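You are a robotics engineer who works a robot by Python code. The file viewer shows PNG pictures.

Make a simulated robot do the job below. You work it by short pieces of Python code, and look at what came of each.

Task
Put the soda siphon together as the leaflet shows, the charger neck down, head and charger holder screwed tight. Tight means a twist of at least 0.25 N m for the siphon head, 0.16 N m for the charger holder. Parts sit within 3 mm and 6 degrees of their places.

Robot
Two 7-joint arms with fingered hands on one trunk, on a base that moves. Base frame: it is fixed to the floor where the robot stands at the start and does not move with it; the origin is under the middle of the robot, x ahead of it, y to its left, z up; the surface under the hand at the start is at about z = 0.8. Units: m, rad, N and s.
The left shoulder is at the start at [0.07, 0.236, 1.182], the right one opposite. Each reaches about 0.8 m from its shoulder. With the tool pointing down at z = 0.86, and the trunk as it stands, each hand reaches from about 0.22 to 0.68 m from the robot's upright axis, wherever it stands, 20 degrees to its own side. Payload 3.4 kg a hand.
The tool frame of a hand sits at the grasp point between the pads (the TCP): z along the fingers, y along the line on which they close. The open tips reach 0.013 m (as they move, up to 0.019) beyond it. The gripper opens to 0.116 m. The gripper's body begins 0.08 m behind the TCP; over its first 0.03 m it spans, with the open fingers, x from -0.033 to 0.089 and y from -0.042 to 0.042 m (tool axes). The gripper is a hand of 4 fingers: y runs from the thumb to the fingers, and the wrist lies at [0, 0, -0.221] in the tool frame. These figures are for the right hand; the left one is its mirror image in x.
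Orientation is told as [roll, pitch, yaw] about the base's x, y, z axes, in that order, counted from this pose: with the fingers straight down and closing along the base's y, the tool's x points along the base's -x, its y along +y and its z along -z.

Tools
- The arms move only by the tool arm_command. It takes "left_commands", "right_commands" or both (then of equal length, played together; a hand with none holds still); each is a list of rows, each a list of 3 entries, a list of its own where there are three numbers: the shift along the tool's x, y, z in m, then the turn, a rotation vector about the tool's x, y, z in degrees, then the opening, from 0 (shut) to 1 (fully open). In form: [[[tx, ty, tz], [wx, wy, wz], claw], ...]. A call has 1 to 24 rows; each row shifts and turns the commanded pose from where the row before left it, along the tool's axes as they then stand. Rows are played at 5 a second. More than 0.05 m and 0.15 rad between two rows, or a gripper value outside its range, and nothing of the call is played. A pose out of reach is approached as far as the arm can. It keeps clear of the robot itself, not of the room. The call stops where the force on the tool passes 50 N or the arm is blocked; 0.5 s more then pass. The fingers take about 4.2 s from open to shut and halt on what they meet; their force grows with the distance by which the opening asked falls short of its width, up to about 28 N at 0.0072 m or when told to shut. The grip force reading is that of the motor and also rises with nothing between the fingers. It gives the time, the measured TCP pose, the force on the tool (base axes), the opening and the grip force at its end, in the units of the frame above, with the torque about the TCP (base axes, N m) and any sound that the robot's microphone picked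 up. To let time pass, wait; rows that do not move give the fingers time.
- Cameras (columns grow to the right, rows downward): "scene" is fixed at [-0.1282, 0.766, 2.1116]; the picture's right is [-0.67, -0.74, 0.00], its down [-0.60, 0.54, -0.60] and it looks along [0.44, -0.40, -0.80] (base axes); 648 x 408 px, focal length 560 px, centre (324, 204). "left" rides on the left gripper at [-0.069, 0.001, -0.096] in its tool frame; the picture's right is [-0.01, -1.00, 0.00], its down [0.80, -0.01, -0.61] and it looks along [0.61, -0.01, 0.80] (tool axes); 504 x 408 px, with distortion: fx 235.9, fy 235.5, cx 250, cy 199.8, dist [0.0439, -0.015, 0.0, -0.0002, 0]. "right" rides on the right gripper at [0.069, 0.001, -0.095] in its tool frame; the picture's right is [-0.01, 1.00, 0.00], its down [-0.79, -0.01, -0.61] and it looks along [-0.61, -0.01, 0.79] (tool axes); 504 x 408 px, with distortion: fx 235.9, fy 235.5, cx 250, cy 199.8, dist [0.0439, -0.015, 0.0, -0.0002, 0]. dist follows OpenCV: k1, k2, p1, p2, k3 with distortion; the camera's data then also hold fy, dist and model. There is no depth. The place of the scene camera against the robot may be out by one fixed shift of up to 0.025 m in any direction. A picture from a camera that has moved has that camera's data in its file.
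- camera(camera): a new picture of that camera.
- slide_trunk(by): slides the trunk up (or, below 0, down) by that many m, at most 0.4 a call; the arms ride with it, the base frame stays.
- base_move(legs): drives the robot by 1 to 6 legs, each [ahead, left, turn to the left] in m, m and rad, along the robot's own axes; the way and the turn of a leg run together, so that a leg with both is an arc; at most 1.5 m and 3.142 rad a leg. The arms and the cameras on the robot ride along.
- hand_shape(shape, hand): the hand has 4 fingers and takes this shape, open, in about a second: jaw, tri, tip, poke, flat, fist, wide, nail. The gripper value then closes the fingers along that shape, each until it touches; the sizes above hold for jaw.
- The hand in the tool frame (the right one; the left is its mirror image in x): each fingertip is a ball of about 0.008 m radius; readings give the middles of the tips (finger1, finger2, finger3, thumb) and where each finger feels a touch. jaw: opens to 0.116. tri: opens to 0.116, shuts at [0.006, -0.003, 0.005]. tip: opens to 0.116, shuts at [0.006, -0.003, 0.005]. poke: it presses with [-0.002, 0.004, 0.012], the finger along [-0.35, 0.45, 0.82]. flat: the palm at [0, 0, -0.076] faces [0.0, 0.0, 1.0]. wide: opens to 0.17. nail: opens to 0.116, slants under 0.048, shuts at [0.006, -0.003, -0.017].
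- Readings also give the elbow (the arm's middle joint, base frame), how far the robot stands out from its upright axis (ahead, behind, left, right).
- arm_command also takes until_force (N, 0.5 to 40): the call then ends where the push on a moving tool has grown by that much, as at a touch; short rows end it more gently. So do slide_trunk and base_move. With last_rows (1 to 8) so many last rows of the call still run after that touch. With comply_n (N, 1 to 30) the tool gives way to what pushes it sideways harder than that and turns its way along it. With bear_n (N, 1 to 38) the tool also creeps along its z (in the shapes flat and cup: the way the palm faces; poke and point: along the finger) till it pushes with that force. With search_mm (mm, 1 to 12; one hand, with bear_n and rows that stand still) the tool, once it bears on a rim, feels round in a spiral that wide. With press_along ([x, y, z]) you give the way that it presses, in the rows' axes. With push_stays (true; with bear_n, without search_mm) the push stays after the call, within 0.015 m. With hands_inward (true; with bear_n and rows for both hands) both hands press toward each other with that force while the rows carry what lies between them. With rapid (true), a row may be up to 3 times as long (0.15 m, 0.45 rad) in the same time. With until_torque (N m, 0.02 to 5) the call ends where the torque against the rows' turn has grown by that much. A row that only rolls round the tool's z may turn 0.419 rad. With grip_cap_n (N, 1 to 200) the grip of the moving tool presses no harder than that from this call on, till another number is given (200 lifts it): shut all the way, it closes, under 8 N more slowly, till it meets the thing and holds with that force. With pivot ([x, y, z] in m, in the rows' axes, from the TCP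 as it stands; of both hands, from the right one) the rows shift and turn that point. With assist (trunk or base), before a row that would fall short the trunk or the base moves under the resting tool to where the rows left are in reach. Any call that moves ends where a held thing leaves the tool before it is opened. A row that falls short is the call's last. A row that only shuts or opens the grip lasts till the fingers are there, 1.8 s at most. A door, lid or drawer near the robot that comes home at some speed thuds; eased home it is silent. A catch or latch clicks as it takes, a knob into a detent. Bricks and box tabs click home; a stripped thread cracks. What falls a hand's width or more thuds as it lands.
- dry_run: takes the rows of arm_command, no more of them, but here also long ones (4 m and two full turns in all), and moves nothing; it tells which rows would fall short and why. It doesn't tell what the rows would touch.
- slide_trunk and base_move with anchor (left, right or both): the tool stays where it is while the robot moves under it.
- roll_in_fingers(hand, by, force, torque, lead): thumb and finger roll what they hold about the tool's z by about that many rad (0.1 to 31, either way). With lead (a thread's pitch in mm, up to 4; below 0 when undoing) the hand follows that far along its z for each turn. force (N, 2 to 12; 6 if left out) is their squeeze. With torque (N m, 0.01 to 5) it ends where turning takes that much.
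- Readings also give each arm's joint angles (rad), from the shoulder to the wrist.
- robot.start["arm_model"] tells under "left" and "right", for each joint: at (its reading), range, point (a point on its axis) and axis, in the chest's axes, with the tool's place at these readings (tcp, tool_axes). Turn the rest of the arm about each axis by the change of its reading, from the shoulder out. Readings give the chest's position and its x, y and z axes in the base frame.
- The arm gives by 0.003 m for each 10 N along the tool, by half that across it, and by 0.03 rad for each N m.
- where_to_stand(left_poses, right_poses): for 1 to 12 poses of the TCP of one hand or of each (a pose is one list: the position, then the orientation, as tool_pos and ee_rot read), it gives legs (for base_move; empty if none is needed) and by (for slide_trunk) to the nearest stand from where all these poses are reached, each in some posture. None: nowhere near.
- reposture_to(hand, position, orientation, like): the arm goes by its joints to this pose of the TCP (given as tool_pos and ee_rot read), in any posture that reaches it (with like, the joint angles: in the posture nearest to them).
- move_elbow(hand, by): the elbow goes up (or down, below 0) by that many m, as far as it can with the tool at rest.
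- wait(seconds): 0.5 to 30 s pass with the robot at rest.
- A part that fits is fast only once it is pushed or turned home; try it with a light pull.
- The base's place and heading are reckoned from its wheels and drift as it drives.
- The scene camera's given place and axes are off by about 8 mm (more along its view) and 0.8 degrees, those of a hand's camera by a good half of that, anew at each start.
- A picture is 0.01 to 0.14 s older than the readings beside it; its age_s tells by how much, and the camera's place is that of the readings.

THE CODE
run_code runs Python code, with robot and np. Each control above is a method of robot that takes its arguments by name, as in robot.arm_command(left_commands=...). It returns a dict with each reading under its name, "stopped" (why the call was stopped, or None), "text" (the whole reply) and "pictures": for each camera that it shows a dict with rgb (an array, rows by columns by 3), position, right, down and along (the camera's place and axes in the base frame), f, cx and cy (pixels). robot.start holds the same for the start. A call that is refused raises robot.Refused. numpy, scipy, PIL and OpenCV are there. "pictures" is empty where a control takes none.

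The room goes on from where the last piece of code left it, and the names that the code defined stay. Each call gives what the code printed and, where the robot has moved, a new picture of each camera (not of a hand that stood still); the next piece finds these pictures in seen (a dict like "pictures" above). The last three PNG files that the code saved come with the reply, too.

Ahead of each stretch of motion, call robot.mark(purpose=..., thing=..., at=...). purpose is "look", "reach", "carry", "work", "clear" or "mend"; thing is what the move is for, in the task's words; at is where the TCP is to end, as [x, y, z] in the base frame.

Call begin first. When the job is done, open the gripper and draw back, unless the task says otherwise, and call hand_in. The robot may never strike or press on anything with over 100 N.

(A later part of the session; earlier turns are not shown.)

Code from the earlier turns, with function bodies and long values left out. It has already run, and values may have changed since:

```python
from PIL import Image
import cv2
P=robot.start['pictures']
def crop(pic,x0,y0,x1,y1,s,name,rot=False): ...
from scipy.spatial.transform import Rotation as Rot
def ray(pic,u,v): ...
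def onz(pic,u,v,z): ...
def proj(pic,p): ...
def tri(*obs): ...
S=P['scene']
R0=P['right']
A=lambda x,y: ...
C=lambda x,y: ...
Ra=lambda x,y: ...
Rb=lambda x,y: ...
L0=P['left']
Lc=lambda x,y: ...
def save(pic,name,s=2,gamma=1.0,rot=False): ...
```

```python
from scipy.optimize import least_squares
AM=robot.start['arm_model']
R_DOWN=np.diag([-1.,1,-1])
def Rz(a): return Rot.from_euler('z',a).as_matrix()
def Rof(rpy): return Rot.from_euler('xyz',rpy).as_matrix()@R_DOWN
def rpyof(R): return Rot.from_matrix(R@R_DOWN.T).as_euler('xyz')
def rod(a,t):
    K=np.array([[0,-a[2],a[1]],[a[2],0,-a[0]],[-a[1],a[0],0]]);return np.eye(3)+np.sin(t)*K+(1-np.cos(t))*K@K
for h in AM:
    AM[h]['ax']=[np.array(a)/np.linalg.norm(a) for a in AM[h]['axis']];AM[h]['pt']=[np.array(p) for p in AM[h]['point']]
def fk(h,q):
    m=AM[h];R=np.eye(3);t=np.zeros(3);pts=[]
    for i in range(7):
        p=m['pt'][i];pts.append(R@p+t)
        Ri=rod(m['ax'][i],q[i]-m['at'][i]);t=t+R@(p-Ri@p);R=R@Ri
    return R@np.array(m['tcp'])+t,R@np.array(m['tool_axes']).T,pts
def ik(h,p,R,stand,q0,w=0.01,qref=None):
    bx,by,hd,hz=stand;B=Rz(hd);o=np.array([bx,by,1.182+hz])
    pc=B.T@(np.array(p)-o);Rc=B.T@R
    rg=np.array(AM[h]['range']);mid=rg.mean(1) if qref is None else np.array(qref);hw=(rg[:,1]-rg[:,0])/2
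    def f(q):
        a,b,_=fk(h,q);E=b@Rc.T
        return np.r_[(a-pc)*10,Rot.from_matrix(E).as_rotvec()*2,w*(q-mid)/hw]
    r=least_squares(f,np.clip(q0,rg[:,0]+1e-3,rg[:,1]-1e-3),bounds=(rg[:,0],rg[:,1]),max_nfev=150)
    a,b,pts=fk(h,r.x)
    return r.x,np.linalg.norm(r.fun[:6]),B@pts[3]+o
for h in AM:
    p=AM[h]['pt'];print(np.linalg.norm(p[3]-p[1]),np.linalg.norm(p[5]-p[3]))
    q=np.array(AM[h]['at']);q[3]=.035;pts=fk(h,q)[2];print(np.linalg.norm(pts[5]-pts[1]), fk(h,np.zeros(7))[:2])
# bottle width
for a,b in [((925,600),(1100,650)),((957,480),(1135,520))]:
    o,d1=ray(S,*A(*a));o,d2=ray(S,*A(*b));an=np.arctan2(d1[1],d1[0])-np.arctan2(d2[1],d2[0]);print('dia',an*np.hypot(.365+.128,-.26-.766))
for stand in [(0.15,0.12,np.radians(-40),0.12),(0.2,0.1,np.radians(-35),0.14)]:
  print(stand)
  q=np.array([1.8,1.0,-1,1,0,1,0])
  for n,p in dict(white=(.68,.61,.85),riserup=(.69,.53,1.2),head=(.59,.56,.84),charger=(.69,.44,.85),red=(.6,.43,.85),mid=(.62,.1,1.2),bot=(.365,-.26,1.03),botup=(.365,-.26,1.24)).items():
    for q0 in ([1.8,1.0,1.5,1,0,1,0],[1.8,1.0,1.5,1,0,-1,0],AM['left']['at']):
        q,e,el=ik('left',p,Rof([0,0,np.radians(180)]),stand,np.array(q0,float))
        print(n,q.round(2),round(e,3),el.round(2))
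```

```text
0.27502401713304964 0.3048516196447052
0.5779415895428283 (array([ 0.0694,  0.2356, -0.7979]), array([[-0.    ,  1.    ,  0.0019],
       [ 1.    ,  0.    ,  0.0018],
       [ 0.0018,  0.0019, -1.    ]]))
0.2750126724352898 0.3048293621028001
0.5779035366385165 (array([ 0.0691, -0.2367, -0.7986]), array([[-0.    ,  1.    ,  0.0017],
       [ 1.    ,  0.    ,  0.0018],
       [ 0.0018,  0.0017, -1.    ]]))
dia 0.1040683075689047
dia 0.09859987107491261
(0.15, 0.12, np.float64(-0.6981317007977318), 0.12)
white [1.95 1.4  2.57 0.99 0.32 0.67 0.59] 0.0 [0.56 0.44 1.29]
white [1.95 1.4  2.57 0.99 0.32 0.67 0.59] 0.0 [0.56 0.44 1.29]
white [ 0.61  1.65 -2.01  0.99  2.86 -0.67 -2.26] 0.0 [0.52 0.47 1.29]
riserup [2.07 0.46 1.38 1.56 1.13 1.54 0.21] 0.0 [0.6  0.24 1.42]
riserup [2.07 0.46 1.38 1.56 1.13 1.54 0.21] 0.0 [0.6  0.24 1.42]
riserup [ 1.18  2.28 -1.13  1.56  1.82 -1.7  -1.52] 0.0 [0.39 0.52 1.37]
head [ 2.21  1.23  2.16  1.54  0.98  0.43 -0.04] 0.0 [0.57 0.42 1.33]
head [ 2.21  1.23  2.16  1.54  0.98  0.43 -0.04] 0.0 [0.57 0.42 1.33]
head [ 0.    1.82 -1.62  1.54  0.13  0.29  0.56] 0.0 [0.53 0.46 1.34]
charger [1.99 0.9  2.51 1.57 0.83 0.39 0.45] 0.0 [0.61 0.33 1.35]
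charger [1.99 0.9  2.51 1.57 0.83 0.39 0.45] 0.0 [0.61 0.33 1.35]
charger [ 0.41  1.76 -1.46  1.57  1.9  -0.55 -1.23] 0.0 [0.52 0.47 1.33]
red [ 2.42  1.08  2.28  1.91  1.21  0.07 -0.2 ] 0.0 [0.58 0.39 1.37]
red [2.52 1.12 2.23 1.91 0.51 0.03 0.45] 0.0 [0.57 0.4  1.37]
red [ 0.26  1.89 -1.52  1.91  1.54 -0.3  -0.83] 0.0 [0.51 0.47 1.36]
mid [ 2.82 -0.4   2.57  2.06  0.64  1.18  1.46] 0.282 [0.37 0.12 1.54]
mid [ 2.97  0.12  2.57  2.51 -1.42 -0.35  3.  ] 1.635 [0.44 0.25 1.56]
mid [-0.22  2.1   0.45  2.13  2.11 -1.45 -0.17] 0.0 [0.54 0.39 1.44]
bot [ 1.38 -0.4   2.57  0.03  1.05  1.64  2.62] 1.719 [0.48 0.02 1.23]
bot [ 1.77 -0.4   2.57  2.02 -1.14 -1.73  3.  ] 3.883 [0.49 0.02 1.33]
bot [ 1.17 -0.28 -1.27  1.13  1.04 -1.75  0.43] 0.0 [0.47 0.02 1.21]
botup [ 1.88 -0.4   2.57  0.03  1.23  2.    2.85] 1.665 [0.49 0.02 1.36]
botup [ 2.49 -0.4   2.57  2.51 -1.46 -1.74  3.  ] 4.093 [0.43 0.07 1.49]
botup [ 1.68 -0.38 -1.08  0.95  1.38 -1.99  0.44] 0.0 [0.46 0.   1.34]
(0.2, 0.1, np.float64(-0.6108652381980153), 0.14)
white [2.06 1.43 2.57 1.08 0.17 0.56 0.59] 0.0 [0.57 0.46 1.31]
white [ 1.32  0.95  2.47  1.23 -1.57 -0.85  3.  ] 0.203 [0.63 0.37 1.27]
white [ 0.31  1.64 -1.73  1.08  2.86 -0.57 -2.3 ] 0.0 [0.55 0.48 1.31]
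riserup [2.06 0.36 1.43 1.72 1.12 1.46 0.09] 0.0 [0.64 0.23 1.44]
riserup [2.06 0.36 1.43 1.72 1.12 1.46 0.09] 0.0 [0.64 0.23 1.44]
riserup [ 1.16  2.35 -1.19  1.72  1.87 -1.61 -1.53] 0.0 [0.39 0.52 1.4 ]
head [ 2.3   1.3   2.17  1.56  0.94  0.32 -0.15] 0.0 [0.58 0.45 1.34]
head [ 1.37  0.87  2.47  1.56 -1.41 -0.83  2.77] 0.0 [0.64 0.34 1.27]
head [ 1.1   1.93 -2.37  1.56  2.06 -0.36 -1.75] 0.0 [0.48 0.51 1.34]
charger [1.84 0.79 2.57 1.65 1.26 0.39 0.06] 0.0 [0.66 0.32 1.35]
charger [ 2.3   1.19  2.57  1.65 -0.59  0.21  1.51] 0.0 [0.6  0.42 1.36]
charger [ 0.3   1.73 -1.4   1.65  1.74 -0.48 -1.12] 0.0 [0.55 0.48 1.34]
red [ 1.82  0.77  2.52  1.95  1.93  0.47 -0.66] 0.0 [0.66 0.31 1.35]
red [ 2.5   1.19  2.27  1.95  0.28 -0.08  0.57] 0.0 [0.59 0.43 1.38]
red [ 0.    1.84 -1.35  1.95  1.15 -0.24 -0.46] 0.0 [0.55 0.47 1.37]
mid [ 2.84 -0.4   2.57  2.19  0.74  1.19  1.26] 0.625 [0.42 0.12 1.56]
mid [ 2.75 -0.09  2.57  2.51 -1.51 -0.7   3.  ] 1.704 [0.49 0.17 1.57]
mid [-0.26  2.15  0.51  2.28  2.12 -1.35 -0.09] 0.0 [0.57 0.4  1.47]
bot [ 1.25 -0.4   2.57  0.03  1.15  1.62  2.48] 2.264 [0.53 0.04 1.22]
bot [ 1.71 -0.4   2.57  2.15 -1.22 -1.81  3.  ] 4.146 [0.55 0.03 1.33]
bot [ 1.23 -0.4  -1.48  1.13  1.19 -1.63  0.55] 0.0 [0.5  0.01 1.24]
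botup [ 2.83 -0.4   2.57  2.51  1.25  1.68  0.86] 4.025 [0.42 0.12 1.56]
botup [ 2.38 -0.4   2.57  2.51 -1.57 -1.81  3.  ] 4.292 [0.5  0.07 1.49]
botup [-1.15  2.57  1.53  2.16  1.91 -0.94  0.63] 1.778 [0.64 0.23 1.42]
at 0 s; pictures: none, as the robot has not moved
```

```python
for z in (1.22,1.25,1.28): print('chest top rear-left',onz(S,1395/2.5,700/2.5,z),'front-left',onz(S,1243/2.5,595/2.5,z))
for z in (1.05,1.08,1.11): print('chest bottom',onz(S,1320/2.5,815/2.5,z))
def fkJ(h,q):
    m=AM[h];R=np.eye(3);t=np.zeros(3);pts=[];axs=[]
    for i in range(7):
        p=m['pt'][i];pts.append(R@p+t);axs.append(R@m['ax'][i])
        Ri=rod(m['ax'][i],q[i]-m['at'][i]);t=t+R@(p-Ri@p);R=R@Ri
    a=R@np.array(m['tcp'])+t;axs=np.array(axs);pts=np.array(pts)
    return a,R@np.array(m['tool_axes']).T,pts,np.vstack([np.cross(axs,a-pts).T,axs.T])
def ik2(h,p,R,stand,q0,n=60,g=0.1):
    bx,by,hd,hz=stand;B=Rz(hd);o=np.array([bx,by,1.182+hz])
    pc=B.T@(np.array(p)-o);Rc=B.T@R
    rg=np.array(AM[h]['range']);mid=rg.mean(1);hw=(rg[:,1]-rg[:,0])/2;q=np.array(q0,float)
    for k in range(n):
        a,b,pts,J=fkJ(h,q);e=np.r_[pc-a,0.3*Rot.from_matrix(Rc@b.T).as_rotvec()];J[3:]*=0.3
        Jp=J.T@np.linalg.inv(J@J.T+1e-4*np.eye(6));u=(q-mid)/hw
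        d=Jp@e
        if k<n-4: d=d-(np.eye(7)-Jp@J)@(g*(0.3*u+3*u**7)/hw)
        s=np.abs(d).max();d*=min(1,0.3/max(s,1e-9))
        q=np.clip(q+d,rg[:,0],rg[:,1])
    a,b,pts,J=fkJ(h,q);e=np.r_[pc-a,0.3*Rot.from_matrix(Rc@b.T).as_rotvec()]
    return q,np.linalg.norm(e),B@pts[3]+o,np.minimum(q-rg[:,0],rg[:,1]-q)
res=[]
for hd in (-35,-45,-55,-65):
  for bx in (0.08,0.12,0.16,0.2):
    for by in (0.08,0.12,0.16,0.2):
      out=[]
      for p,hz,q0,yw in [((.68,.61,.85),.1,[.6,1.65,-1.5,1,2,-.7,-1.5],180),((.365,-.26,1.25),.2,[1.6,-.2,-1.1,1,1.3,-1.8,.4],180),((.365,-.26,1.11),.1,[1.3,-.2,-1.1,1,1.3,-1.8,.4],180),((.365,-.26,1.25),.1,[1.6,-.2,-1.1,1,1.3,-1.8,.4],180)]:
        q,e,el,m=ik2('left',p,Rof([0,0,np.radians(yw)]),(bx,by,np.radians(hd),hz),q0,40)
        out.append(round(m[:6].min(),2) if e<.002 else -1)
      if min(out[:3])>0: print(hd,bx,by,out)
```

```text
chest top rear-left [-0.0458  0.1241  1.22  ] front-left [0.0833 0.1326 1.22  ]
chest top rear-left [-0.0486  0.1457  1.25  ] front-left [0.0761 0.1539 1.25  ]
chest top rear-left [-0.0514  0.1673  1.28  ] front-left [0.069  0.1752 1.28  ]
chest bottom [-0.0501  0.1372  1.05  ]
chest bottom [-0.0523  0.155   1.08  ]
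chest bottom [-0.0545  0.1728  1.11  ]
-35 0.08 0.12 [np.float64(0.5), np.float64(0.08), np.float64(0.1), -1]
-35 0.12 0.08 [np.float64(0.33), np.float64(0.22), np.float64(0.23), np.float64(0.17)]
-35 0.12 0.12 [np.float64(0.41), np.float64(0.04), np.float64(0.06), -1]
-35 0.16 0.08 [np.float64(0.15), np.float64(0.16), np.float64(0.16), np.float64(0.11)]
-35 0.2 0.08 [np.float64(0.34), np.float64(0.08), np.float64(0.08), np.float64(0.04)]
-45 0.08 0.12 [np.float64(0.37), np.float64(0.34), np.float64(0.37), np.float64(0.22)]
-45 0.12 0.08 [np.float64(0.29), np.float64(0.38), np.float64(0.4), np.float64(0.28)]
-45 0.12 0.16 [np.float64(0.3), np.float64(0.15), np.float64(0.17), np.float64(0.02)]
-45 0.16 0.08 [np.float64(0.18), np.float64(0.39), np.float64(0.4), np.float64(0.29)]
-45 0.16 0.12 [np.float64(0.12), np.float64(0.26), np.float64(0.27), np.float64(0.2)]
-45 0.16 0.16 [np.float64(0.3), np.float64(0.09), np.float64(0.1), -1]
-45 0.2 0.08 [np.float64(0.2), np.float64(0.31), np.float64(0.31), np.float64(0.27)]
-45 0.2 0.12 [np.float64(0.18), np.float64(0.18), np.float64(0.18), np.float64(0.12)]
-55 0.08 0.2 [np.float64(0.12), np.float64(0.29), np.float64(0.32), np.float64(0.12)]
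-55 0.12 0.12 [np.float64(0.29), np.float64(0.36), np.float64(0.38), np.float64(0.26)]
-55 0.12 0.16 [np.float64(0.22), np.float64(0.33), np.float64(0.36), np.float64(0.22)]
-55 0.12 0.2 [np.float64(0.17), np.float64(0.29), np.float64(0.31), np.float64(0.14)]
-55 0.16 0.08 [np.float64(0.27), np.float64(0.39), np.float64(0.41), np.float64(0.29)]
-55 0.16 0.12 [np.float64(0.2), np.float64(0.37), np.float64(0.39), np.float64(0.27)]
-55 0.16 0.16 [np.float64(0.19), np.float64(0.34), np.float64(0.37), np.float64(0.23)]
-55 0.16 0.2 [np.float64(0.18), np.float64(0.22), np.float64(0.24), np.float64(0.07)]
-55 0.2 0.08 [np.float64(0.13), np.float64(0.4), np.float64(0.42), np.float64(0.3)]
-55 0.2 0.12 [np.float64(0.14), np.float64(0.38), np.float64(0.4), np.float64(0.28)]
-55 0.2 0.16 [np.float64(0.15), np.float64(0.3), np.float64(0.31), np.float64(0.23)]
-55 0.2 0.2 [np.float64(0.17), np.float64(0.13), np.float64(0.15), -1]
-65 0.08 0.2 [np.float64(0.2), np.float64(0.31), np.float64(0.33), np.float64(0.19)]
-65 0.12 0.16 [np.float64(0.13), np.float64(0.34), np.float64(0.36), np.float64(0.24)]
-65 0.12 0.2 [np.float64(0.14), np.float64(0.32), np.float64(0.34), np.float64(0.2)]
-65 0.16 0.12 [np.float64(0.09), np.float64(0.36), np.float64(0.38), np.float64(0.27)]
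-65 0.16 0.16 [np.float64(0.06), np.float64(0.35), np.float64(0.37), np.float64(0.25)]
-65 0.16 0.2 [np.float64(0.1), np.float64(0.32), np.float64(0.35), np.float64(0.21)]
-65 0.2 0.16 [np.float64(0.02), np.float64(0.36), np.float64(0.38), np.float64(0.26)]
-65 0.2 0.2 [np.float64(0.06), np.float64(0.33), np.float64(0.36), np.float64(0.21)]
at 0 s; pictures: none, as the robot has not moved
```

```python
print('skirt',onz(R0,*Rb(1320,62),0),onz(R0,*Rb(1440,57),0),onz(S,*A(918,498),0),onz(S,400/2.5,1015/2.5,0),onz(S,472/2.5,962/2.5,0))
print('table rear',onz(R0,*Ra(300,35),.8))
stand=(0.16,0.10,np.radians(-46),0.12)
def Rside(az,pitch=0,up=1):
    z=np.array([np.cos(az)*np.cos(pitch),np.sin(az)*np.cos(pitch),-np.sin(pitch)])
    y=up*np.array([np.sin(az),-np.cos(az),0]);return np.c_[np.cross(y,z),y,z]
for az in (-20,0,20,40):
  for up in (1,-1):
    R=Rside(np.radians(az),0,up)
    for p in (np.array([.365,-.26,.91]),np.array([.365,-.26,.98])-.11*R[:,2]):
      best=None
      for q0 in ([0,.5,0,1.5,0,.5,1.5*up],[0,.5,0,1.5,0,.5,-1.5*up]):
        q,e,el,m=ik2('right',p,R,stand,q0)
        if e<.002 and(best is None or m.min()>best[3].min()):best=(q,e,el,m)
      print(az,up,p.round(2),None if best is None else (best[0].round(2),best[2].round(2),best[3].min().round(2)))
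# left path
q=np.array(AM['left']['at'])
W=[(.724,.297,1.266),(.68,.55,1.08),(.68,.61,.85),(.68,.61,1.1),(.66,.2,1.13),(.365,-.26,1.13),(.365,-.26,1.03),(.365,-.26,1.13),(.66,.2,1.13),(.69,.53,1.1),(.69,.53,1.25),(.66,.2,1.25),(.365,-.26,1.25)]
for a,b in zip(W,W[1:]):
    for t in np.linspace(0,1,21)[1:]:
        p=np.array(a)*(1-t)+np.array(b)*t
        q,e,el,m=ik2('left',p,Rof([0,0,np.radians(-60)]),stand,q,8)
        if t in (0.5,1): print(p.round(2),q.round(2),round(e,3),el.round(2))
```

```text
skirt [ 0.8299 -0.8964  0.    ] [ 0.8354 -1.0244  0.    ] [ 0.8499 -1.0004  0.    ] [0.7508 0.7901 0.    ] [0.7454 0.6666 0.    ]
table rear [0.773  0.5027 0.8   ]
-20 1 [ 0.36 -0.26  0.91] (array([-0.47,  0.4 , -0.46,  1.74,  0.33,  0.43,  1.38]), array([-0.1 , -0.11,  1.06]), np.float64(0.68))
-20 1 [ 0.26 -0.22  0.98] (array([-0.96,  0.67, -0.31,  2.16,  0.53,  0.55,  1.2 ]), array([-0.2 , -0.11,  1.15]), np.float64(0.2))
-20 -1 [ 0.36 -0.26  0.91] (array([-0.52,  0.31, -0.37,  1.74,  0.04,  0.42, -1.54]), array([-0.09, -0.09,  1.06]), np.float64(0.63))
-20 -1 [ 0.26 -0.22  0.98] (array([-1.01,  0.51, -0.2 ,  2.16,  0.18,  0.49, -1.65]), array([-0.19, -0.07,  1.15]), np.float64(0.14))
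0 1 [ 0.36 -0.26  0.91] (array([-0.18,  0.75, -0.74,  1.66,  0.26,  0.55,  1.74]), array([-0.1 , -0.22,  1.09]), np.float64(0.85))
0 1 [ 0.26 -0.26  0.98] (array([-0.72,  1.17, -0.39,  2.03,  0.53,  0.7 ,  1.58]), array([-0.18, -0.24,  1.2 ]), np.float64(0.43))
0 -1 [ 0.36 -0.26  0.91] (array([-0.27,  0.66, -0.58,  1.66, -0.02,  0.54, -1.2 ]), array([-0.1 , -0.2 ,  1.08]), np.float64(0.85))
0 -1 [ 0.26 -0.26  0.98] (array([-0.84,  0.97, -0.18,  2.03,  0.16,  0.64, -1.28]), array([-0.19, -0.2 ,  1.17]), np.float64(0.31))
20 1 [ 0.36 -0.26  0.91] (array([ 0.21,  0.87, -1.07,  1.48,  0.05,  0.8 ,  2.11]), array([-0.07, -0.29,  1.11]), np.float64(0.9))
20 1 [ 0.26 -0.3   0.98] (array([-0.15,  1.27, -0.75,  1.76,  0.14,  0.93,  2.12]), array([-0.14, -0.3 ,  1.2 ]), np.float64(0.76))
20 -1 [ 0.36 -0.26  0.91] (array([ 0.06,  0.8 , -0.84,  1.48, -0.19,  0.8 , -0.88]), array([-0.07, -0.26,  1.1 ]), np.float64(1.04))
20 -1 [ 0.26 -0.3   0.98] (array([-0.33,  1.19, -0.51,  1.76, -0.01,  0.92, -0.9 ]), array([-0.15, -0.28,  1.18]), np.float64(0.76))
40 1 [ 0.36 -0.26  0.91] (array([ 0.51,  0.77, -1.28,  1.18, -0.17,  1.14,  2.35]), array([-0.01, -0.31,  1.12]), np.float64(0.65))
40 1 [ 0.28 -0.33  0.98] (array([ 0.45,  1.09, -1.12,  1.34, -0.16,  1.31,  2.46]), array([-0.08, -0.33,  1.17]), np.float64(0.54))
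40 -1 [ 0.36 -0.26  0.91] (array([ 0.35,  0.72, -1.  ,  1.18, -0.4 ,  1.18, -0.67]), array([-0.02, -0.29,  1.1 ]), np.float64(0.83))
40 -1 [ 0.28 -0.33  0.98] (array([ 0.25,  1.02, -0.8 ,  1.34, -0.34,  1.34, -0.57]), array([-0.08, -0.31,  1.15]), np.float64(0.67))
[0.7  0.42 1.17] [ 1.21  2.41 -1.22  1.83  1.85 -1.6   0.79] 0.0 [0.4  0.48 1.38]
[0.68 0.55 1.08] [ 1.29  2.45 -1.6   1.55  1.8  -1.37  0.39] 0.0 [0.39 0.48 1.36]
[0.68 0.58 0.97] [ 1.27  2.26 -1.98  1.33  1.96 -1.02  0.24] 0.0 [0.43 0.48 1.34]
[0.68 0.61 0.85] [ 1.98  2.17 -2.47  0.84  1.79 -1.01  0.04] 0.0 [0.46 0.46 1.23]
[0.68 0.61 0.98] [ 1.5   2.29 -1.95  1.19  1.78 -1.19  0.17] 0.0 [0.42 0.48 1.3 ]
[0.68 0.61 1.1 ] [ 1.18  2.39 -1.61  1.26  1.94 -1.37  0.16] 0.0 [0.41 0.48 1.37]
[0.67 0.4  1.12] [ 1.18  2.51 -1.39  2.04  1.83 -1.38  0.85] 0.0 [0.38 0.48 1.39]
[0.66 0.2  1.13] [ 1.08  2.08 -1.03  2.3   1.81 -1.49  1.6 ] 0.0 [0.49 0.45 1.37]
[ 0.51 -0.03  1.13] [ 1.32  0.95 -1.13  2.32  1.62 -1.84  2.67] 0.0 [0.65 0.23 1.27]
[ 0.36 -0.26  1.13] [ 1.76 -0.04 -1.62  1.41  1.77 -1.54  2.77] 0.0 [ 0.53 -0.01  1.35]
[ 0.36 -0.26  1.08] [ 1.7  -0.04 -1.71  1.43  1.72 -1.45  2.78] 0.0 [ 0.53 -0.01  1.33]
[ 0.36 -0.26  1.03] [ 1.54 -0.05 -1.7   1.41  1.56 -1.44  2.79] 0.0 [ 0.53 -0.01  1.29]
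[ 0.36 -0.26  1.08] [ 1.61 -0.03 -1.61  1.43  1.62 -1.53  2.79] 0.0 [ 0.54 -0.01  1.31]
[ 0.36 -0.26  1.13] [ 1.77 -0.04 -1.63  1.41  1.78 -1.54  2.77] 0.0 [ 0.53 -0.01  1.36]
[ 0.51 -0.03  1.13] [ 1.92  1.   -1.75  2.32  1.79 -1.53  2.63] 0.0 [0.64 0.25 1.36]
[0.66 0.2  1.13] [ 1.53  2.   -1.37  2.3   1.7  -1.69  1.64] 0.0 [0.5  0.46 1.31]
[0.68 0.36 1.12] [ 1.28  2.43 -1.37  2.1   1.76 -1.47  1.01] 0.0 [0.39 0.48 1.36]
[0.69 0.53 1.1 ] [ 1.27  2.44 -1.53  1.59  1.8  -1.42  0.46] 0.0 [0.39 0.48 1.36]
[0.69 0.53 1.18] [ 1.22  2.46 -1.31  1.53  1.84 -1.61  0.44] 0.0 [0.39 0.48 1.38]
[0.69 0.53 1.25] [ 1.14  2.43 -1.09  1.41  1.87 -1.8   0.42] 0.0 [0.4  0.47 1.4 ]
[0.68 0.36 1.25] [ 1.19  2.41 -0.93  1.93  1.98 -1.81  0.99] 0.0 [0.4  0.47 1.39]
[0.66 0.2  1.25] [ 0.85  2.16 -0.51  2.13  2.12 -1.71  1.54] 0.0 [0.48 0.44 1.41]
[ 0.51 -0.03  1.25] [-0.33  2.39  0.83  2.15  2.39 -1.41  2.31] 0.0 [0.56 0.27 1.5 ]
[ 0.36 -0.26  1.25] [-1.    2.57  1.46  1.54  2.15 -1.52  2.75] 0.244 [0.61 0.15 1.43]
at 0 s; pictures: none, as the robot has not moved
```

```python
from scipy.spatial.transform import Slerp
from scipy.interpolate import PchipInterpolator
st=robot.start
LOG=[]
def upd(r,show=True):
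    global st
    st=r;LOG.append(r)
    if show: rep()
    return r
def rep(hs=('left','right')):
    print('t',st['clock'],'stopped',st['stopped'],'base',st['robot x, y, heading'],'chest',st['chest position'])
    for h in hs:
        print(' ',h,'p',np.array(st[h+'_tool_pos']),'rpy',np.degrees(st[h+'_ee_rot']).round(1),'F',st[h+'_ft_force'],'T',st[h+'_wrist_torque'],'w',st[h+'_grip_width'],'gf',st[h+'_grip_force'],'\n     q',np.round(st[h+'_joint angles'],2),'el',st[h+'_elbow'])
    ex={k:v for k,v in st.items() if k not in robot.start}
    if ex: print('  extra',ex)
def pose(h,s=None):
    s=s or st
    return np.array(s[h+'_tool_pos'],float),Rof(s[h+'_ee_rot'])
def Y(d): return Rof([0,0,np.radians(d)])
CL={'left':1.0,'right':1.0}
def path(h,wps,step=0.04,rstep=0.13,n=None,start=None,ease=True):
    p0,R0_=start or pose(h)
    Ps=[p0];Rs=[R0_];cs=[CL[h]]
    for w in wps:
        Ps.append(np.array(w[0],float));Rs.append(w[1] if len(w)>1 and w[1] is not None else Rs[-1]);cs.append(w[2] if len(w)>2 else cs[-1])
    s=[0]
    for i in range(len(wps)):
        s.append(s[-1]+max(np.linalg.norm(Ps[i+1]-Ps[i])/step,Rot.from_matrix(Rs[i].T@Rs[i+1]).magnitude()/rstep,0.05))
    f=PchipInterpolator(s,np.array(Ps));sl=Slerp(s,Rot.from_matrix(np.array(Rs)))
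    N=n or int(np.ceil(s[-1]))+(1 if ease else 0)
    while True:
        w=np.ones(N)
        if ease and N>=3: w[0]=w[-1]=0.5
        ts=np.minimum(np.cumsum(w)/w.sum()*s[-1],s[-1]);rows=[];p,R=p0,R0_;ok=True
        for t in ts:
            pn=f(t);Rn=sl(t).as_matrix();d=R.T@(pn-p);rv=Rot.from_matrix(R.T@Rn).as_rotvec()
            if np.linalg.norm(d)>0.0495 or np.linalg.norm(rv)>0.148: ok=False
            rows.append([d.tolist(),np.degrees(rv).tolist(),float(np.interp(t,s,cs))]);p,R=pn,Rn
        if ok or n: return rows
        N+=1
def mk(left=None,right=None,**kw):
    d={h:w for h,w in (('left',left),('right',right)) if w}
    rows={h:path(h,w,**kw) for h,w in d.items()}
    N=max(len(r) for r in rows.values());kw.pop('n',None)
    return {h+'_commands':(rows[h] if len(rows[h])==N else path(h,d[h],n=N,**kw)) for h in d}
def play(c,show=True,**kw):
    N=len(next(iter(c.values())));k=int(np.ceil(N/24));m=int(np.ceil(N/k))
    for i in range(0,N,m):
        r=upd(robot.arm_command(**{a:b[i:i+m] for a,b in c.items()},**kw),False)
        for a,b in c.items(): CL[a.split('_')[0]]=b[i:i+m][-1][2]
        if r['stopped']: break
    if show: rep([a.split('_')[0] for a in c])
    return r
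def dry(c):
    print('dry:',robot.dry_run(**c)['text'])
robot.mark(purpose='reach',thing='white neck insert of the soda siphon',at=[0.62,0.38,1.15])
upd(robot.slide_trunk(by=0.12))
c=mk(left=[((0.12,0.525,1.15),Y(-44),0.8)]);dry(c);play(c)
print(st['text'])
```

```text
t 2.1 stopped None base [0.0006, -0.0009, 0.002] chest [0.0023, 0.0026, 1.3013]
  left p [0.252  0.5439 1.2643] rpy [-0.1  0.2  0. ] F [-0.5, -0.6, -0.7] T [0.0, -0.01, -0.02] w 0.1159 gf 0.1 
     q [ 0.84  2.28 -0.68  1.83  2.09 -1.72  1.36] el [-0.0353, 0.4569, 1.4311]
  right p [ 0.5218 -0.0157  1.3394] rpy [-0.2  0.1 -0.1] F [0.2, -0.3, 0.4] T [0.01, -0.03, 0.05] w 0.1159 gf 0.0 
     q [ 2.17 -0.04 -1.78  0.69 -1.    1.89  2.33] el [0.2974, -0.194, 1.4533]
dry: every row is in reach
left fingertips at the last pose, as now bent (base frame): [[0.178, 0.557, 1.147], [0.151, 0.584, 1.147], [0.059, 0.489, 1.147], [0.086, 0.463, 1.147]]
t 5.0 stopped None base [0.0006, -0.0009, 0.002] chest [0.0014, 0.0014, 1.3016]
  left p [0.1185 0.5234 1.1505] rpy [  0.1   0.  -43.8] F [0.6, -0.4, -0.6] T [0.03, 0.02, -0.02] w 0.0924 gf 0.0 
     q [ 1.87  2.56 -1.38  2.27  1.6  -2.    0.5 ] el [-0.1358, 0.4099, 1.2472]
  extra {"left joints allow a turn about the tool's z of": [3.491, -2.443]}
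clock: 5.0
left_tool_pos: [0.1185, 0.5234, 1.1505]
left_ee_rot: [0.002, 0.0, -0.764]
left_ft_force: [0.6, -0.4, -0.6]
left_wrist_torque: [0.03, 0.02, -0.02]
left_grip_width: 0.0924
left_grip_force: 0.0
left_shape: jaw
left_fingertips: [[-0.0183, 0.0537, 0.0048], [0.0181, 0.0537, 0.0051], [0.0191, -0.054, 0.0044], [-0.0193, -0.0556, 0.0055]]
left_joint angles: [1.874, 2.564, -1.377, 2.271, 1.6, -2.005, 0.496]
left_elbow: [-0.1358, 0.4099, 1.2472]
right_tool_pos: [0.5212, -0.0168, 1.3396]
right_ee_rot: [-0.002, 0.001, -0.001]
right_ft_force: [0.7, -0.8, -1.0]
right_wrist_torque: [0.01, 0.0, -0.01]
right_grip_width: 0.1159
right_grip_force: 0.0
right_shape: jaw
right_fingertips: [[0.0194, 0.0654, 0.0054], [-0.0194, 0.0662, 0.0048], [-0.0186, -0.0663, 0.0049], [0.0189, -0.0658, 0.005]]
right_joint angles: [2.175, -0.051, -1.787, 0.677, -0.998, 1.892, 2.325]
right_elbow: [0.2959, -0.1935, 1.4474]
left joints allow a turn about the tool's z of: [3.491, -2.443]
trunk travel left (down, up): [-0.809, 0.131]
robot x, y, heading: [0.0006, -0.0009, 0.002]
stands out: [0.572, 0.263, 0.592, 0.289]
chest position: [0.0014, 0.0014, 1.3016]
chest axes: [[1.0, 0.0, -0.0013], [0.0, 1.0, -0.0014], [0.0013, 0.0014, 1.0]]
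at 5 s; pictures: scene, right, left
```

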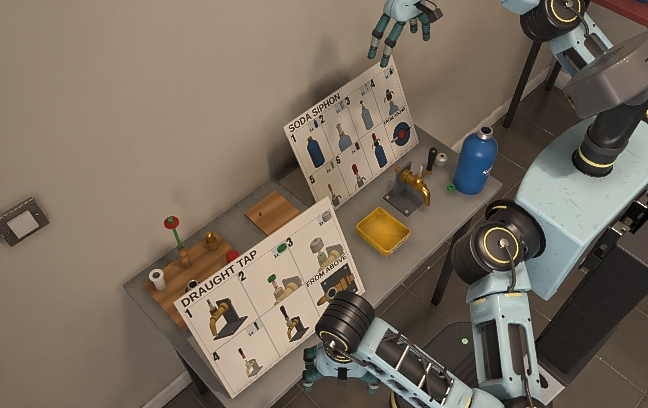

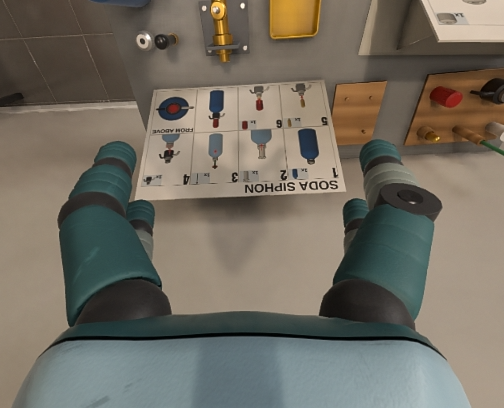

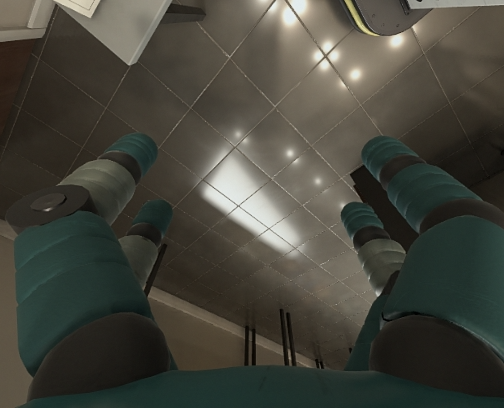

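```python
PICS=[]
def keep(tag,pics=None):
    pics=pics or seen
    PICS.append((tag,{k:v for k,v in pics.items()},st));return PICS[-1][1]
V1=keep('v1')
robot.mark(purpose='reach',thing='white neck insert of the soda siphon',at=[0.62,0.38,1.15])
upd(robot.base_move(legs=[[0.111,0.159,-0.803]]))
```

```text
t 8.0 stopped None base [0.1583, 0.104, -0.81] chest [0.1634, 0.0997, 1.3025]
  left p [0.6205 0.3747 1.1508] rpy [  0.1   0.1 -89.9] F [0.1, -0.5, -0.6] T [-0.02, -0.01, 0.0] w 0.0924 gf 0.1 
     q [ 1.87  2.56 -1.38  2.27  1.6  -2.01  0.5 ] el [0.3633, 0.4824, 1.2485]
  right p [ 0.5101 -0.2876  1.3386] rpy [ -0.2   0.2 -46.2] F [0.1, 0.0, -0.1] T [-0.02, -0.03, -0.03] w 0.1159 gf 0.1 
     q [ 2.17 -0.05 -1.79  0.67 -1.    1.89  2.33] el [0.2242, -0.2476, 1.4525]
at 8 s; pictures: scene, right, left
```

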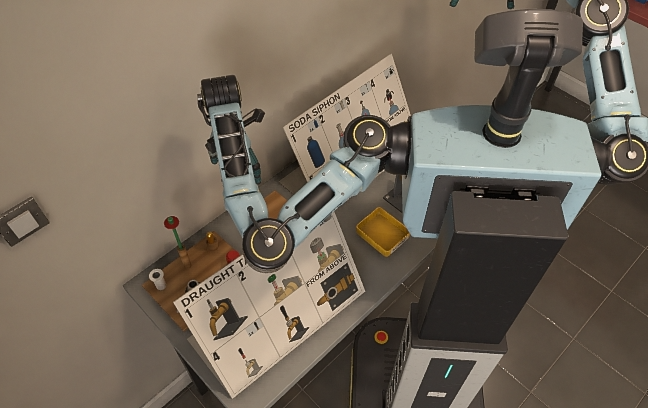

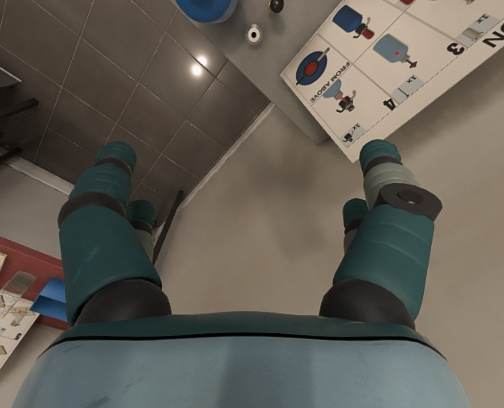

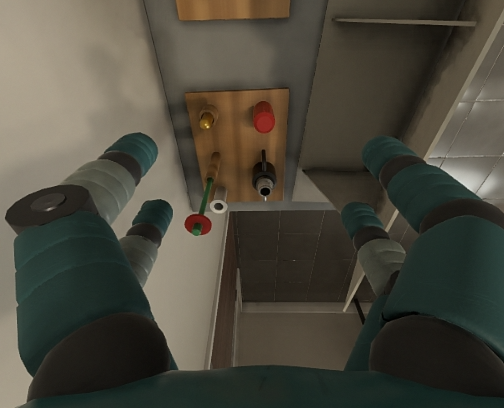

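```python
V2=keep('v2')
from PIL import ImageDraw
def zoom(pic,x0,y0,x1,y1,s,name,gamma=0.8,marks=(),lines=(),grid=10):
    # pixel centres at integer coordinates
    M=np.array([[1/s,0,x0],[0,1/s,y0]])
    a=cv2.warpAffine(pic['rgb'],M,(int((x1-x0)*s),int((y1-y0)*s)),flags=cv2.INTER_CUBIC|cv2.WARP_INVERSE_MAP)
    a=(255*(a/255.)**gamma).astype(np.uint8);im=Image.fromarray(a);d=ImageDraw.Draw(im)
    for x in range(int(np.ceil(x0/grid))*grid,int(x1),grid): d.line([((x-x0)*s,0),((x-x0)*s,8)],fill='yellow');d.text(((x-x0)*s+2,8),str(x),fill='yellow')
    for y in range(int(np.ceil(y0/grid))*grid,int(y1),grid): d.line([(0,(y-y0)*s),(8,(y-y0)*s)],fill='yellow');d.text((10,(y-y0)*s-5),str(y),fill='yellow')
    for u,v in marks:
        X,Yy=(u-x0)*s,(v-y0)*s;d.ellipse([X-1.5,Yy-1.5,X+1.5,Yy+1.5],fill='cyan')
    for l in lines: d.line([((u-x0)*s,(v-y0)*s) for u,v in l],fill='magenta')
    im.save(name)
zoom(V2['left'],170,80,310,250,8,'a.png')
zoom(V1['right'],400,60,504,160,10,'b.png')
zoom(V1['right'],130,70,350,210,6,'c.png');Image.open('c.png').rotate(180).save('c.png')
```

```text
at 8 s; pictures: a.png, b.png, c.png
```

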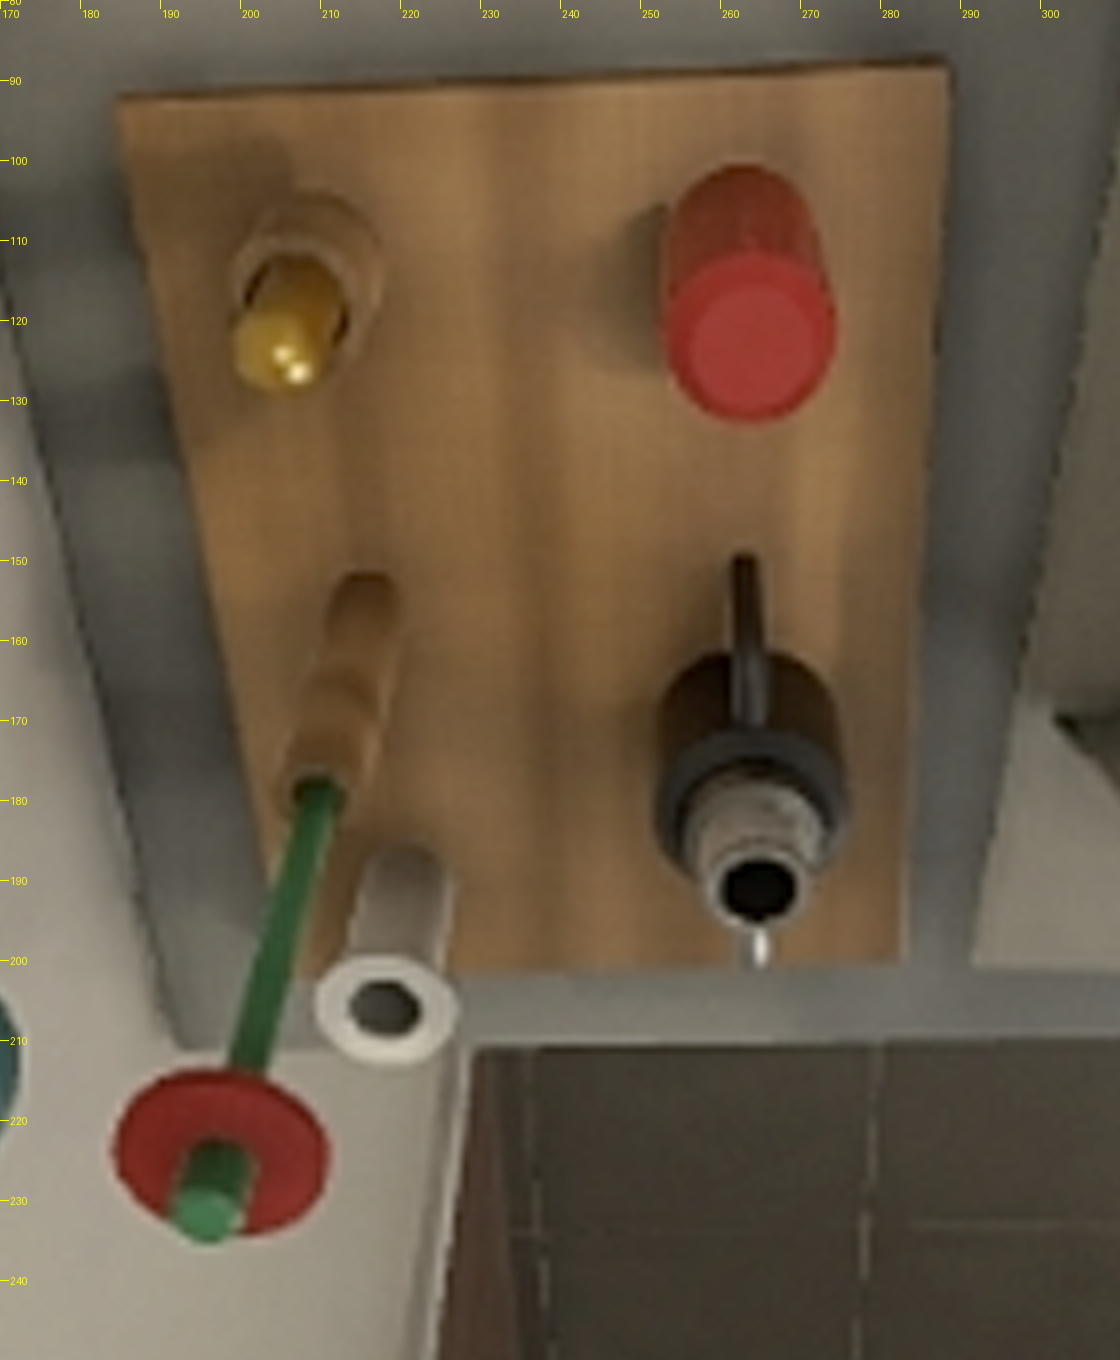

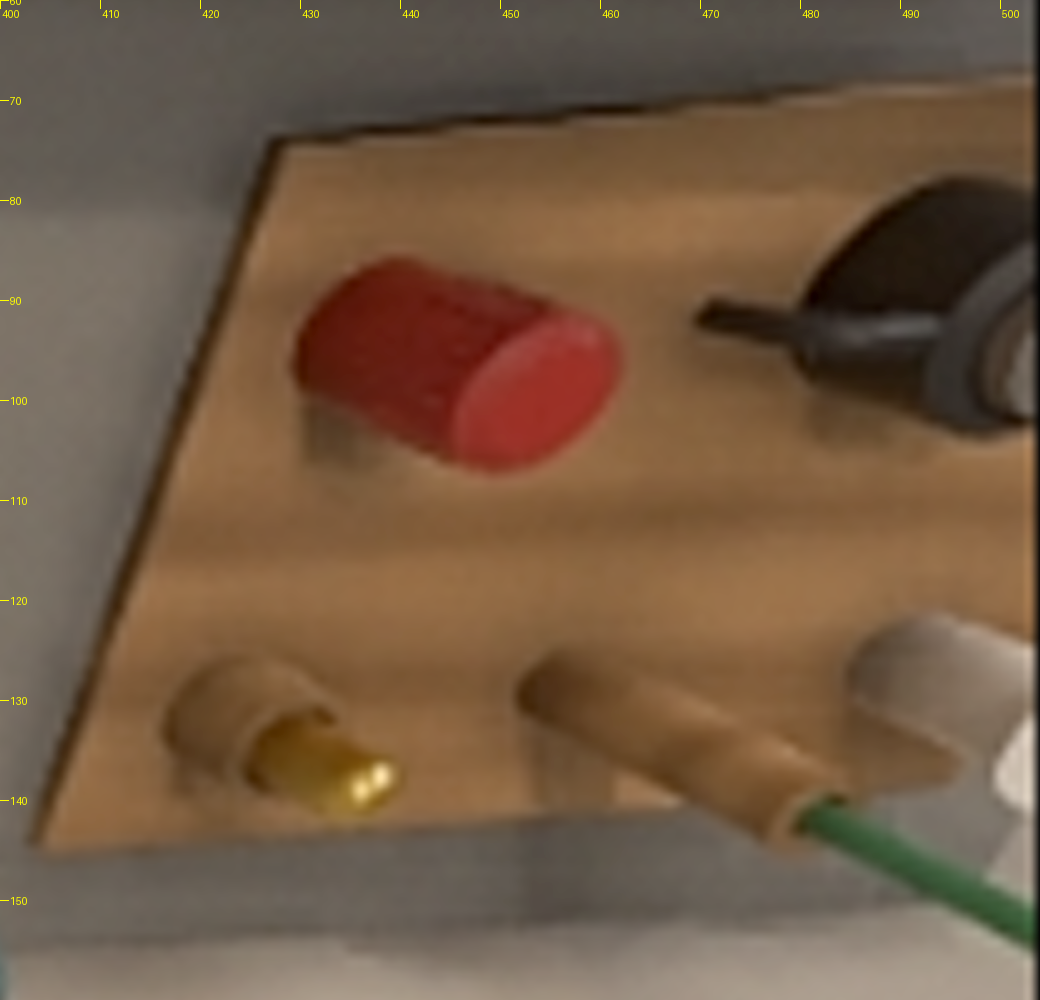

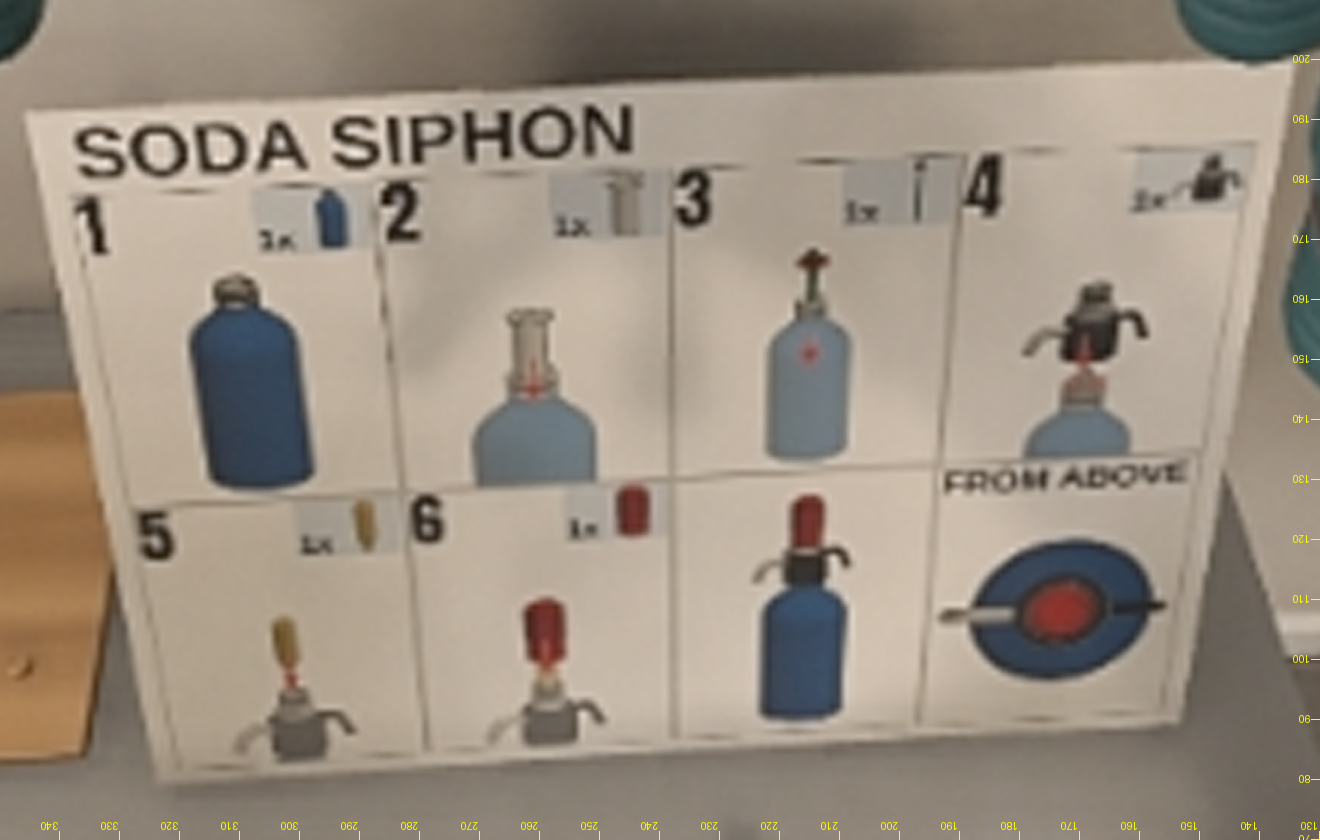

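```python
L2=V2['left']
def height(pic,xy,u,v):
    o,d=ray(pic,u,v);t=(np.array(xy[:2])-o[:2])@d[:2]/(d[:2]@d[:2]);return o+t*d
def wid(pic,p,px): return px*((np.array(p)-pic['position'])@pic['along'])/pic['f']
for n,b,tops in [('red',(263,109.5),[(263.6,123.5,16),(263.5,121.5,21.5)]),('white',(220.5,191),[(218.1,206,18),(218.1,206,9),(220,195,12.5)]),('riser',(215.5,155.5),[(210,179,4.5),(197.5,224,27),(195.8,232,8.5)]),('head',(263.5,171),[(264,181,24),(264.3,184.5,17),(264.6,191,13.5),(264.6,191,9.5)]),('chg',(209,112),[(207.5,117.5,17),(204.7,124,11)])]:
    p=onz(L2,*b,0.805);print(n,p)
    for u,v,w in tops:
        q=height(L2,p,u,v);print('   ',q,round(wid(L2,q,w),4))
print(tri((L2,218.1,206),(S,*C(232,524))),tri((L2,197.5,224),(S,*C(308,262))),tri((L2,264.6,191),(S,*C(413,572))))
print('leaf2TL',tri((L2,345,311),(S,*C(318,660))))
print('table rear',onz(L2,192,211,.797),onz(L2,170,112,.797))
for p in [(.675,.5,1.08),(.675,.612,1.0),(.675,.612,.85)]:
    r=robot.dry_run(**mk(left=[((.64,.5,1.09),Y(-90)),(p,Y(-90))]));print({k:v for k,v in r.items()})
```

```text
red [0.5981 0.4383 0.805 ]
    [0.6001 0.4386 0.876 ] 0.0255
    [0.5999 0.4386 0.867 ] 0.0349
white [0.6883 0.6205 0.805 ]
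    [0.6878 0.6206 0.8598] 0.038
    [0.6878 0.6206 0.8598] 0.019
    [0.6878 0.6206 0.8204] 0.0281
riser [0.6922 0.5308 0.805 ]
    [0.6915 0.5311 0.8949] 0.0079
    [0.6929 0.5306 1.0106] 0.0371
    [0.6924 0.5308 1.0257] 0.0112
head [0.5917 0.5669 0.805 ]
    [0.5925 0.567  0.8446] 0.0487
    [0.5925 0.567  0.8574] 0.0337
    [0.5929 0.567  0.8797] 0.0258
    [0.5929 0.567  0.8797] 0.0181
chg [0.6967 0.4435 0.805 ]
    [0.6955 0.4442 0.8332] 0.0297
    [0.6955 0.4441 0.8651] 0.0181
(array([0.6825, 0.6122, 0.8653]), [0.005, 0.005]) (array([0.6877, 0.5261, 1.0109]), [0.0054, 0.0054]) (array([0.5893, 0.5629, 0.8796]), [0.0051, 0.0051])
leaf2TL (array([0.4755, 0.6465, 1.0653]), [0.0064, 0.0064])
table rear [0.7645 0.6878 0.797 ] [0.7703 0.447  0.797 ]
{'stopped': None, 'text': 'left hand would fall short: row 1, 2, 3 (row 1: joint 2, 6 at its end (1 is at the shoulder); short by 0.026 m and 0.0 rad; another posture of the arm reaches the last pose; with assist the robot looks for a place from which the rows are in reach)\nleft fingertips at the last pose, as now bent (base frame): [[0.729, 0.481, 1.075], [0.729, 0.519, 1.075], [0.621, 0.519, 1.075], [0.62, 0.481, 1.075]]', 'left hand would fall short': 'row 1, 2, 3 (row 1: joint 2, 6 at its end (1 is at the shoulder); short by 0.026 m and 0.0 rad; another posture of the arm reaches the last pose; with assist the robot looks for a place from which the rows are in reach)', 'left fingertips at the last pose, as now bent (base frame)': [[0.729, 0.481, 1.075], [0.729, 0.519, 1.075], [0.621, 0.519, 1.075], [0.62, 0.481, 1.075]], 'pictures': {}}
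{'stopped': None, 'text': 'left hand would fall short: row 1, 2, 3, 4, 5, 6, 7, 8 (row 1: joint 2, 6 at its end (1 is at the shoulder); short by 0.014 m and 0.0 rad; another posture of the arm reaches the last pose; with assist the robot looks for a place from which the rows are in reach)\nleft fingertips at the last pose, as now bent (base frame): [[0.73, 0.593, 0.995], [0.73, 0.631, 0.995], [0.622, 0.631, 0.995], [0.621, 0.593, 0.995]]', 'left hand would fall short': 'row 1, 2, 3, 4, 5, 6, 7, 8 (row 1: joint 2, 6 at its end (1 is at the shoulder); short by 0.014 m and 0.0 rad; another posture of the arm reaches the last pose; with assist the robot looks for a place from which the rows are in reach)', 'left fingertips at the last pose, as now bent (base frame)': [[0.73, 0.593, 0.995], [0.73, 0.631, 0.995], [0.622, 0.631, 0.995], [0.621, 0.593, 0.995]], 'pictures': {}}
{'stopped': None, 'text': 'left hand would fall short: row 1, 2, 3, 4, 5, 6, 7, 8, 9, 10, 11, 12 (row 1: joint 2, 6 at its end (1 is at the shoulder); short by 0.011 m and 0.0 rad; another posture of the arm reaches the last pose; with assist the robot looks for a place from which the rows are in reach)\nleft fingertips at the last pose, as now bent (base frame): [[0.73, 0.593, 0.845], [0.73, 0.631, 0.845], [0.622, 0.631, 0.845], [0.621, 0.593, 0.845]]', 'left hand would fall short': 'row 1, 2, 3, 4, 5, 6, 7, 8, 9, 10, 11, 12 (row 1: joint 2, 6 at its end (1 is at the shoulder); short by 0.011 m and 0.0 rad; another posture of the arm reaches the last pose; with assist the robot looks for a place from which the rows are in reach)', 'left fingertips at the last pose, as now bent (base frame)': [[0.73, 0.593, 0.845], [0.73, 0.631, 0.845], [0.622, 0.631, 0.845], [0.621, 0.593, 0.845]], 'pictures': {}}
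at 8 s; pictures: scene
```

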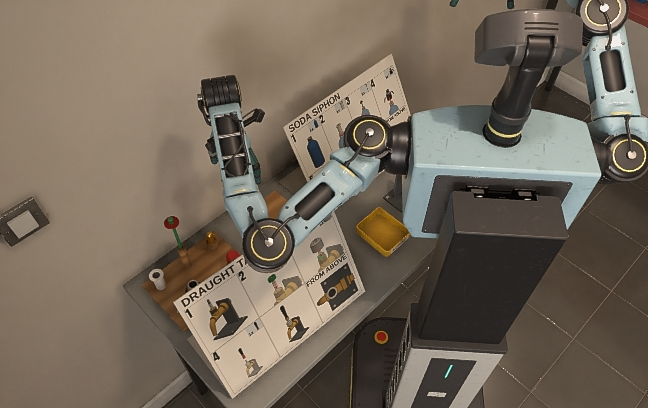

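```python
def standnow():
    c=st['chest position'];return (c[0],c[1],st['robot x, y, heading'][2],c[2]-1.182)
def jpath(h,q1,q0=None,n=9):
    q0=np.array(st[h+'_joint angles']) if q0 is None else q0;bx,by,hd,hz=standnow();B=Rz(hd);o=np.array([bx,by,1.182+hz])
    for t in np.linspace(0,1,n):
        a,b,pts=fk(h,q0*(1-t)+q1*t);print(round(t,2),(B@a+o).round(3),np.degrees(rpyof(B@b)).round(0),'wrist',(B@pts[5]+o).round(2),'elbow',(B@pts[3]+o).round(2))
q1,e,el,m=ik2('left',(.68,.605,1.07),Y(-160),standnow(),[1.2,2.4,-1.6,1.3,1.9,-1.4,-1.5]);print(q1,e,el)
jpath('left',q1)
```

```text
[ 1.1865  2.3885 -1.7006  1.2969  1.9601 -1.2827 -1.5795] 6.064955495073414e-13 [0.4139 0.4772 1.3673]
0.0 [0.619 0.374 1.153] [  0.   0. -90.] wrist [0.62 0.37 1.37] elbow [0.36 0.48 1.24]
0.12 [0.633 0.384 1.14 ] [  -2.   -4. -101.] wrist [0.64 0.4  1.36] elbow [0.37 0.48 1.26]
0.25 [0.646 0.398 1.126] [  -2.   -7. -111.] wrist [0.66 0.42 1.35] elbow [0.37 0.49 1.28]
0.38 [0.657 0.418 1.111] [  -0.  -10. -120.] wrist [0.68 0.45 1.33] elbow [0.38 0.49 1.3 ]
0.5 [0.667 0.443 1.096] [   2.  -11. -128.] wrist [0.69 0.48 1.31] elbow [0.38 0.49 1.31]
0.62 [0.675 0.474 1.083] [   4.  -10. -136.] wrist [0.69 0.51 1.3 ] elbow [0.39 0.49 1.33]
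0.75 [0.679 0.512 1.073] [   4.   -7. -144.] wrist [0.69 0.54 1.29] elbow [0.4  0.48 1.34]
0.88 [0.681 0.556 1.068] [   3.   -4. -152.] wrist [0.69 0.57 1.29] elbow [0.41 0.48 1.35]
1.0 [0.68  0.605 1.07 ] [   0.   -0. -160.] wrist [0.68 0.6  1.29] elbow [0.41 0.48 1.37]
at 8 s; pictures: none, as the robot has not moved
```

```python
q1,e,el,m=ik2('left',(.672,.605,1.09),Y(-160),standnow(),q1)
robot.mark(purpose='reach',thing='white neck insert of the soda siphon',at=[0.688,0.62,0.862])
upd(robot.reposture_to(hand='left',position=[.672,.605,1.09],orientation=[0,0,float(np.radians(-160))],like=q1.tolist()))
```

```text
t 10.2 stopped None base [0.1583, 0.104, -0.81] chest [0.1631, 0.1011, 1.3024]
  left p [0.6743 0.6058 1.0896] rpy [   0.3   -0.1 -159.7] F [0.1, -0.1, -0.3] T [0.01, 0.02, -0.01] w 0.0924 gf 0.1 
     q [ 1.17  2.44 -1.64  1.33  1.96 -1.33 -1.58] el [0.4012, 0.4767, 1.3751]
  right p [ 0.5094 -0.2884  1.3393] rpy [ -0.1   0.1 -46.2] F [0.5, 0.7, 0.6] T [-0.03, 0.0, 0.0] w 0.1159 gf 0.1 
     q [ 2.17 -0.05 -1.79  0.67 -1.    1.89  2.32] el [0.2242, -0.2476, 1.4525]
at 10 s; pictures: scene, left
```

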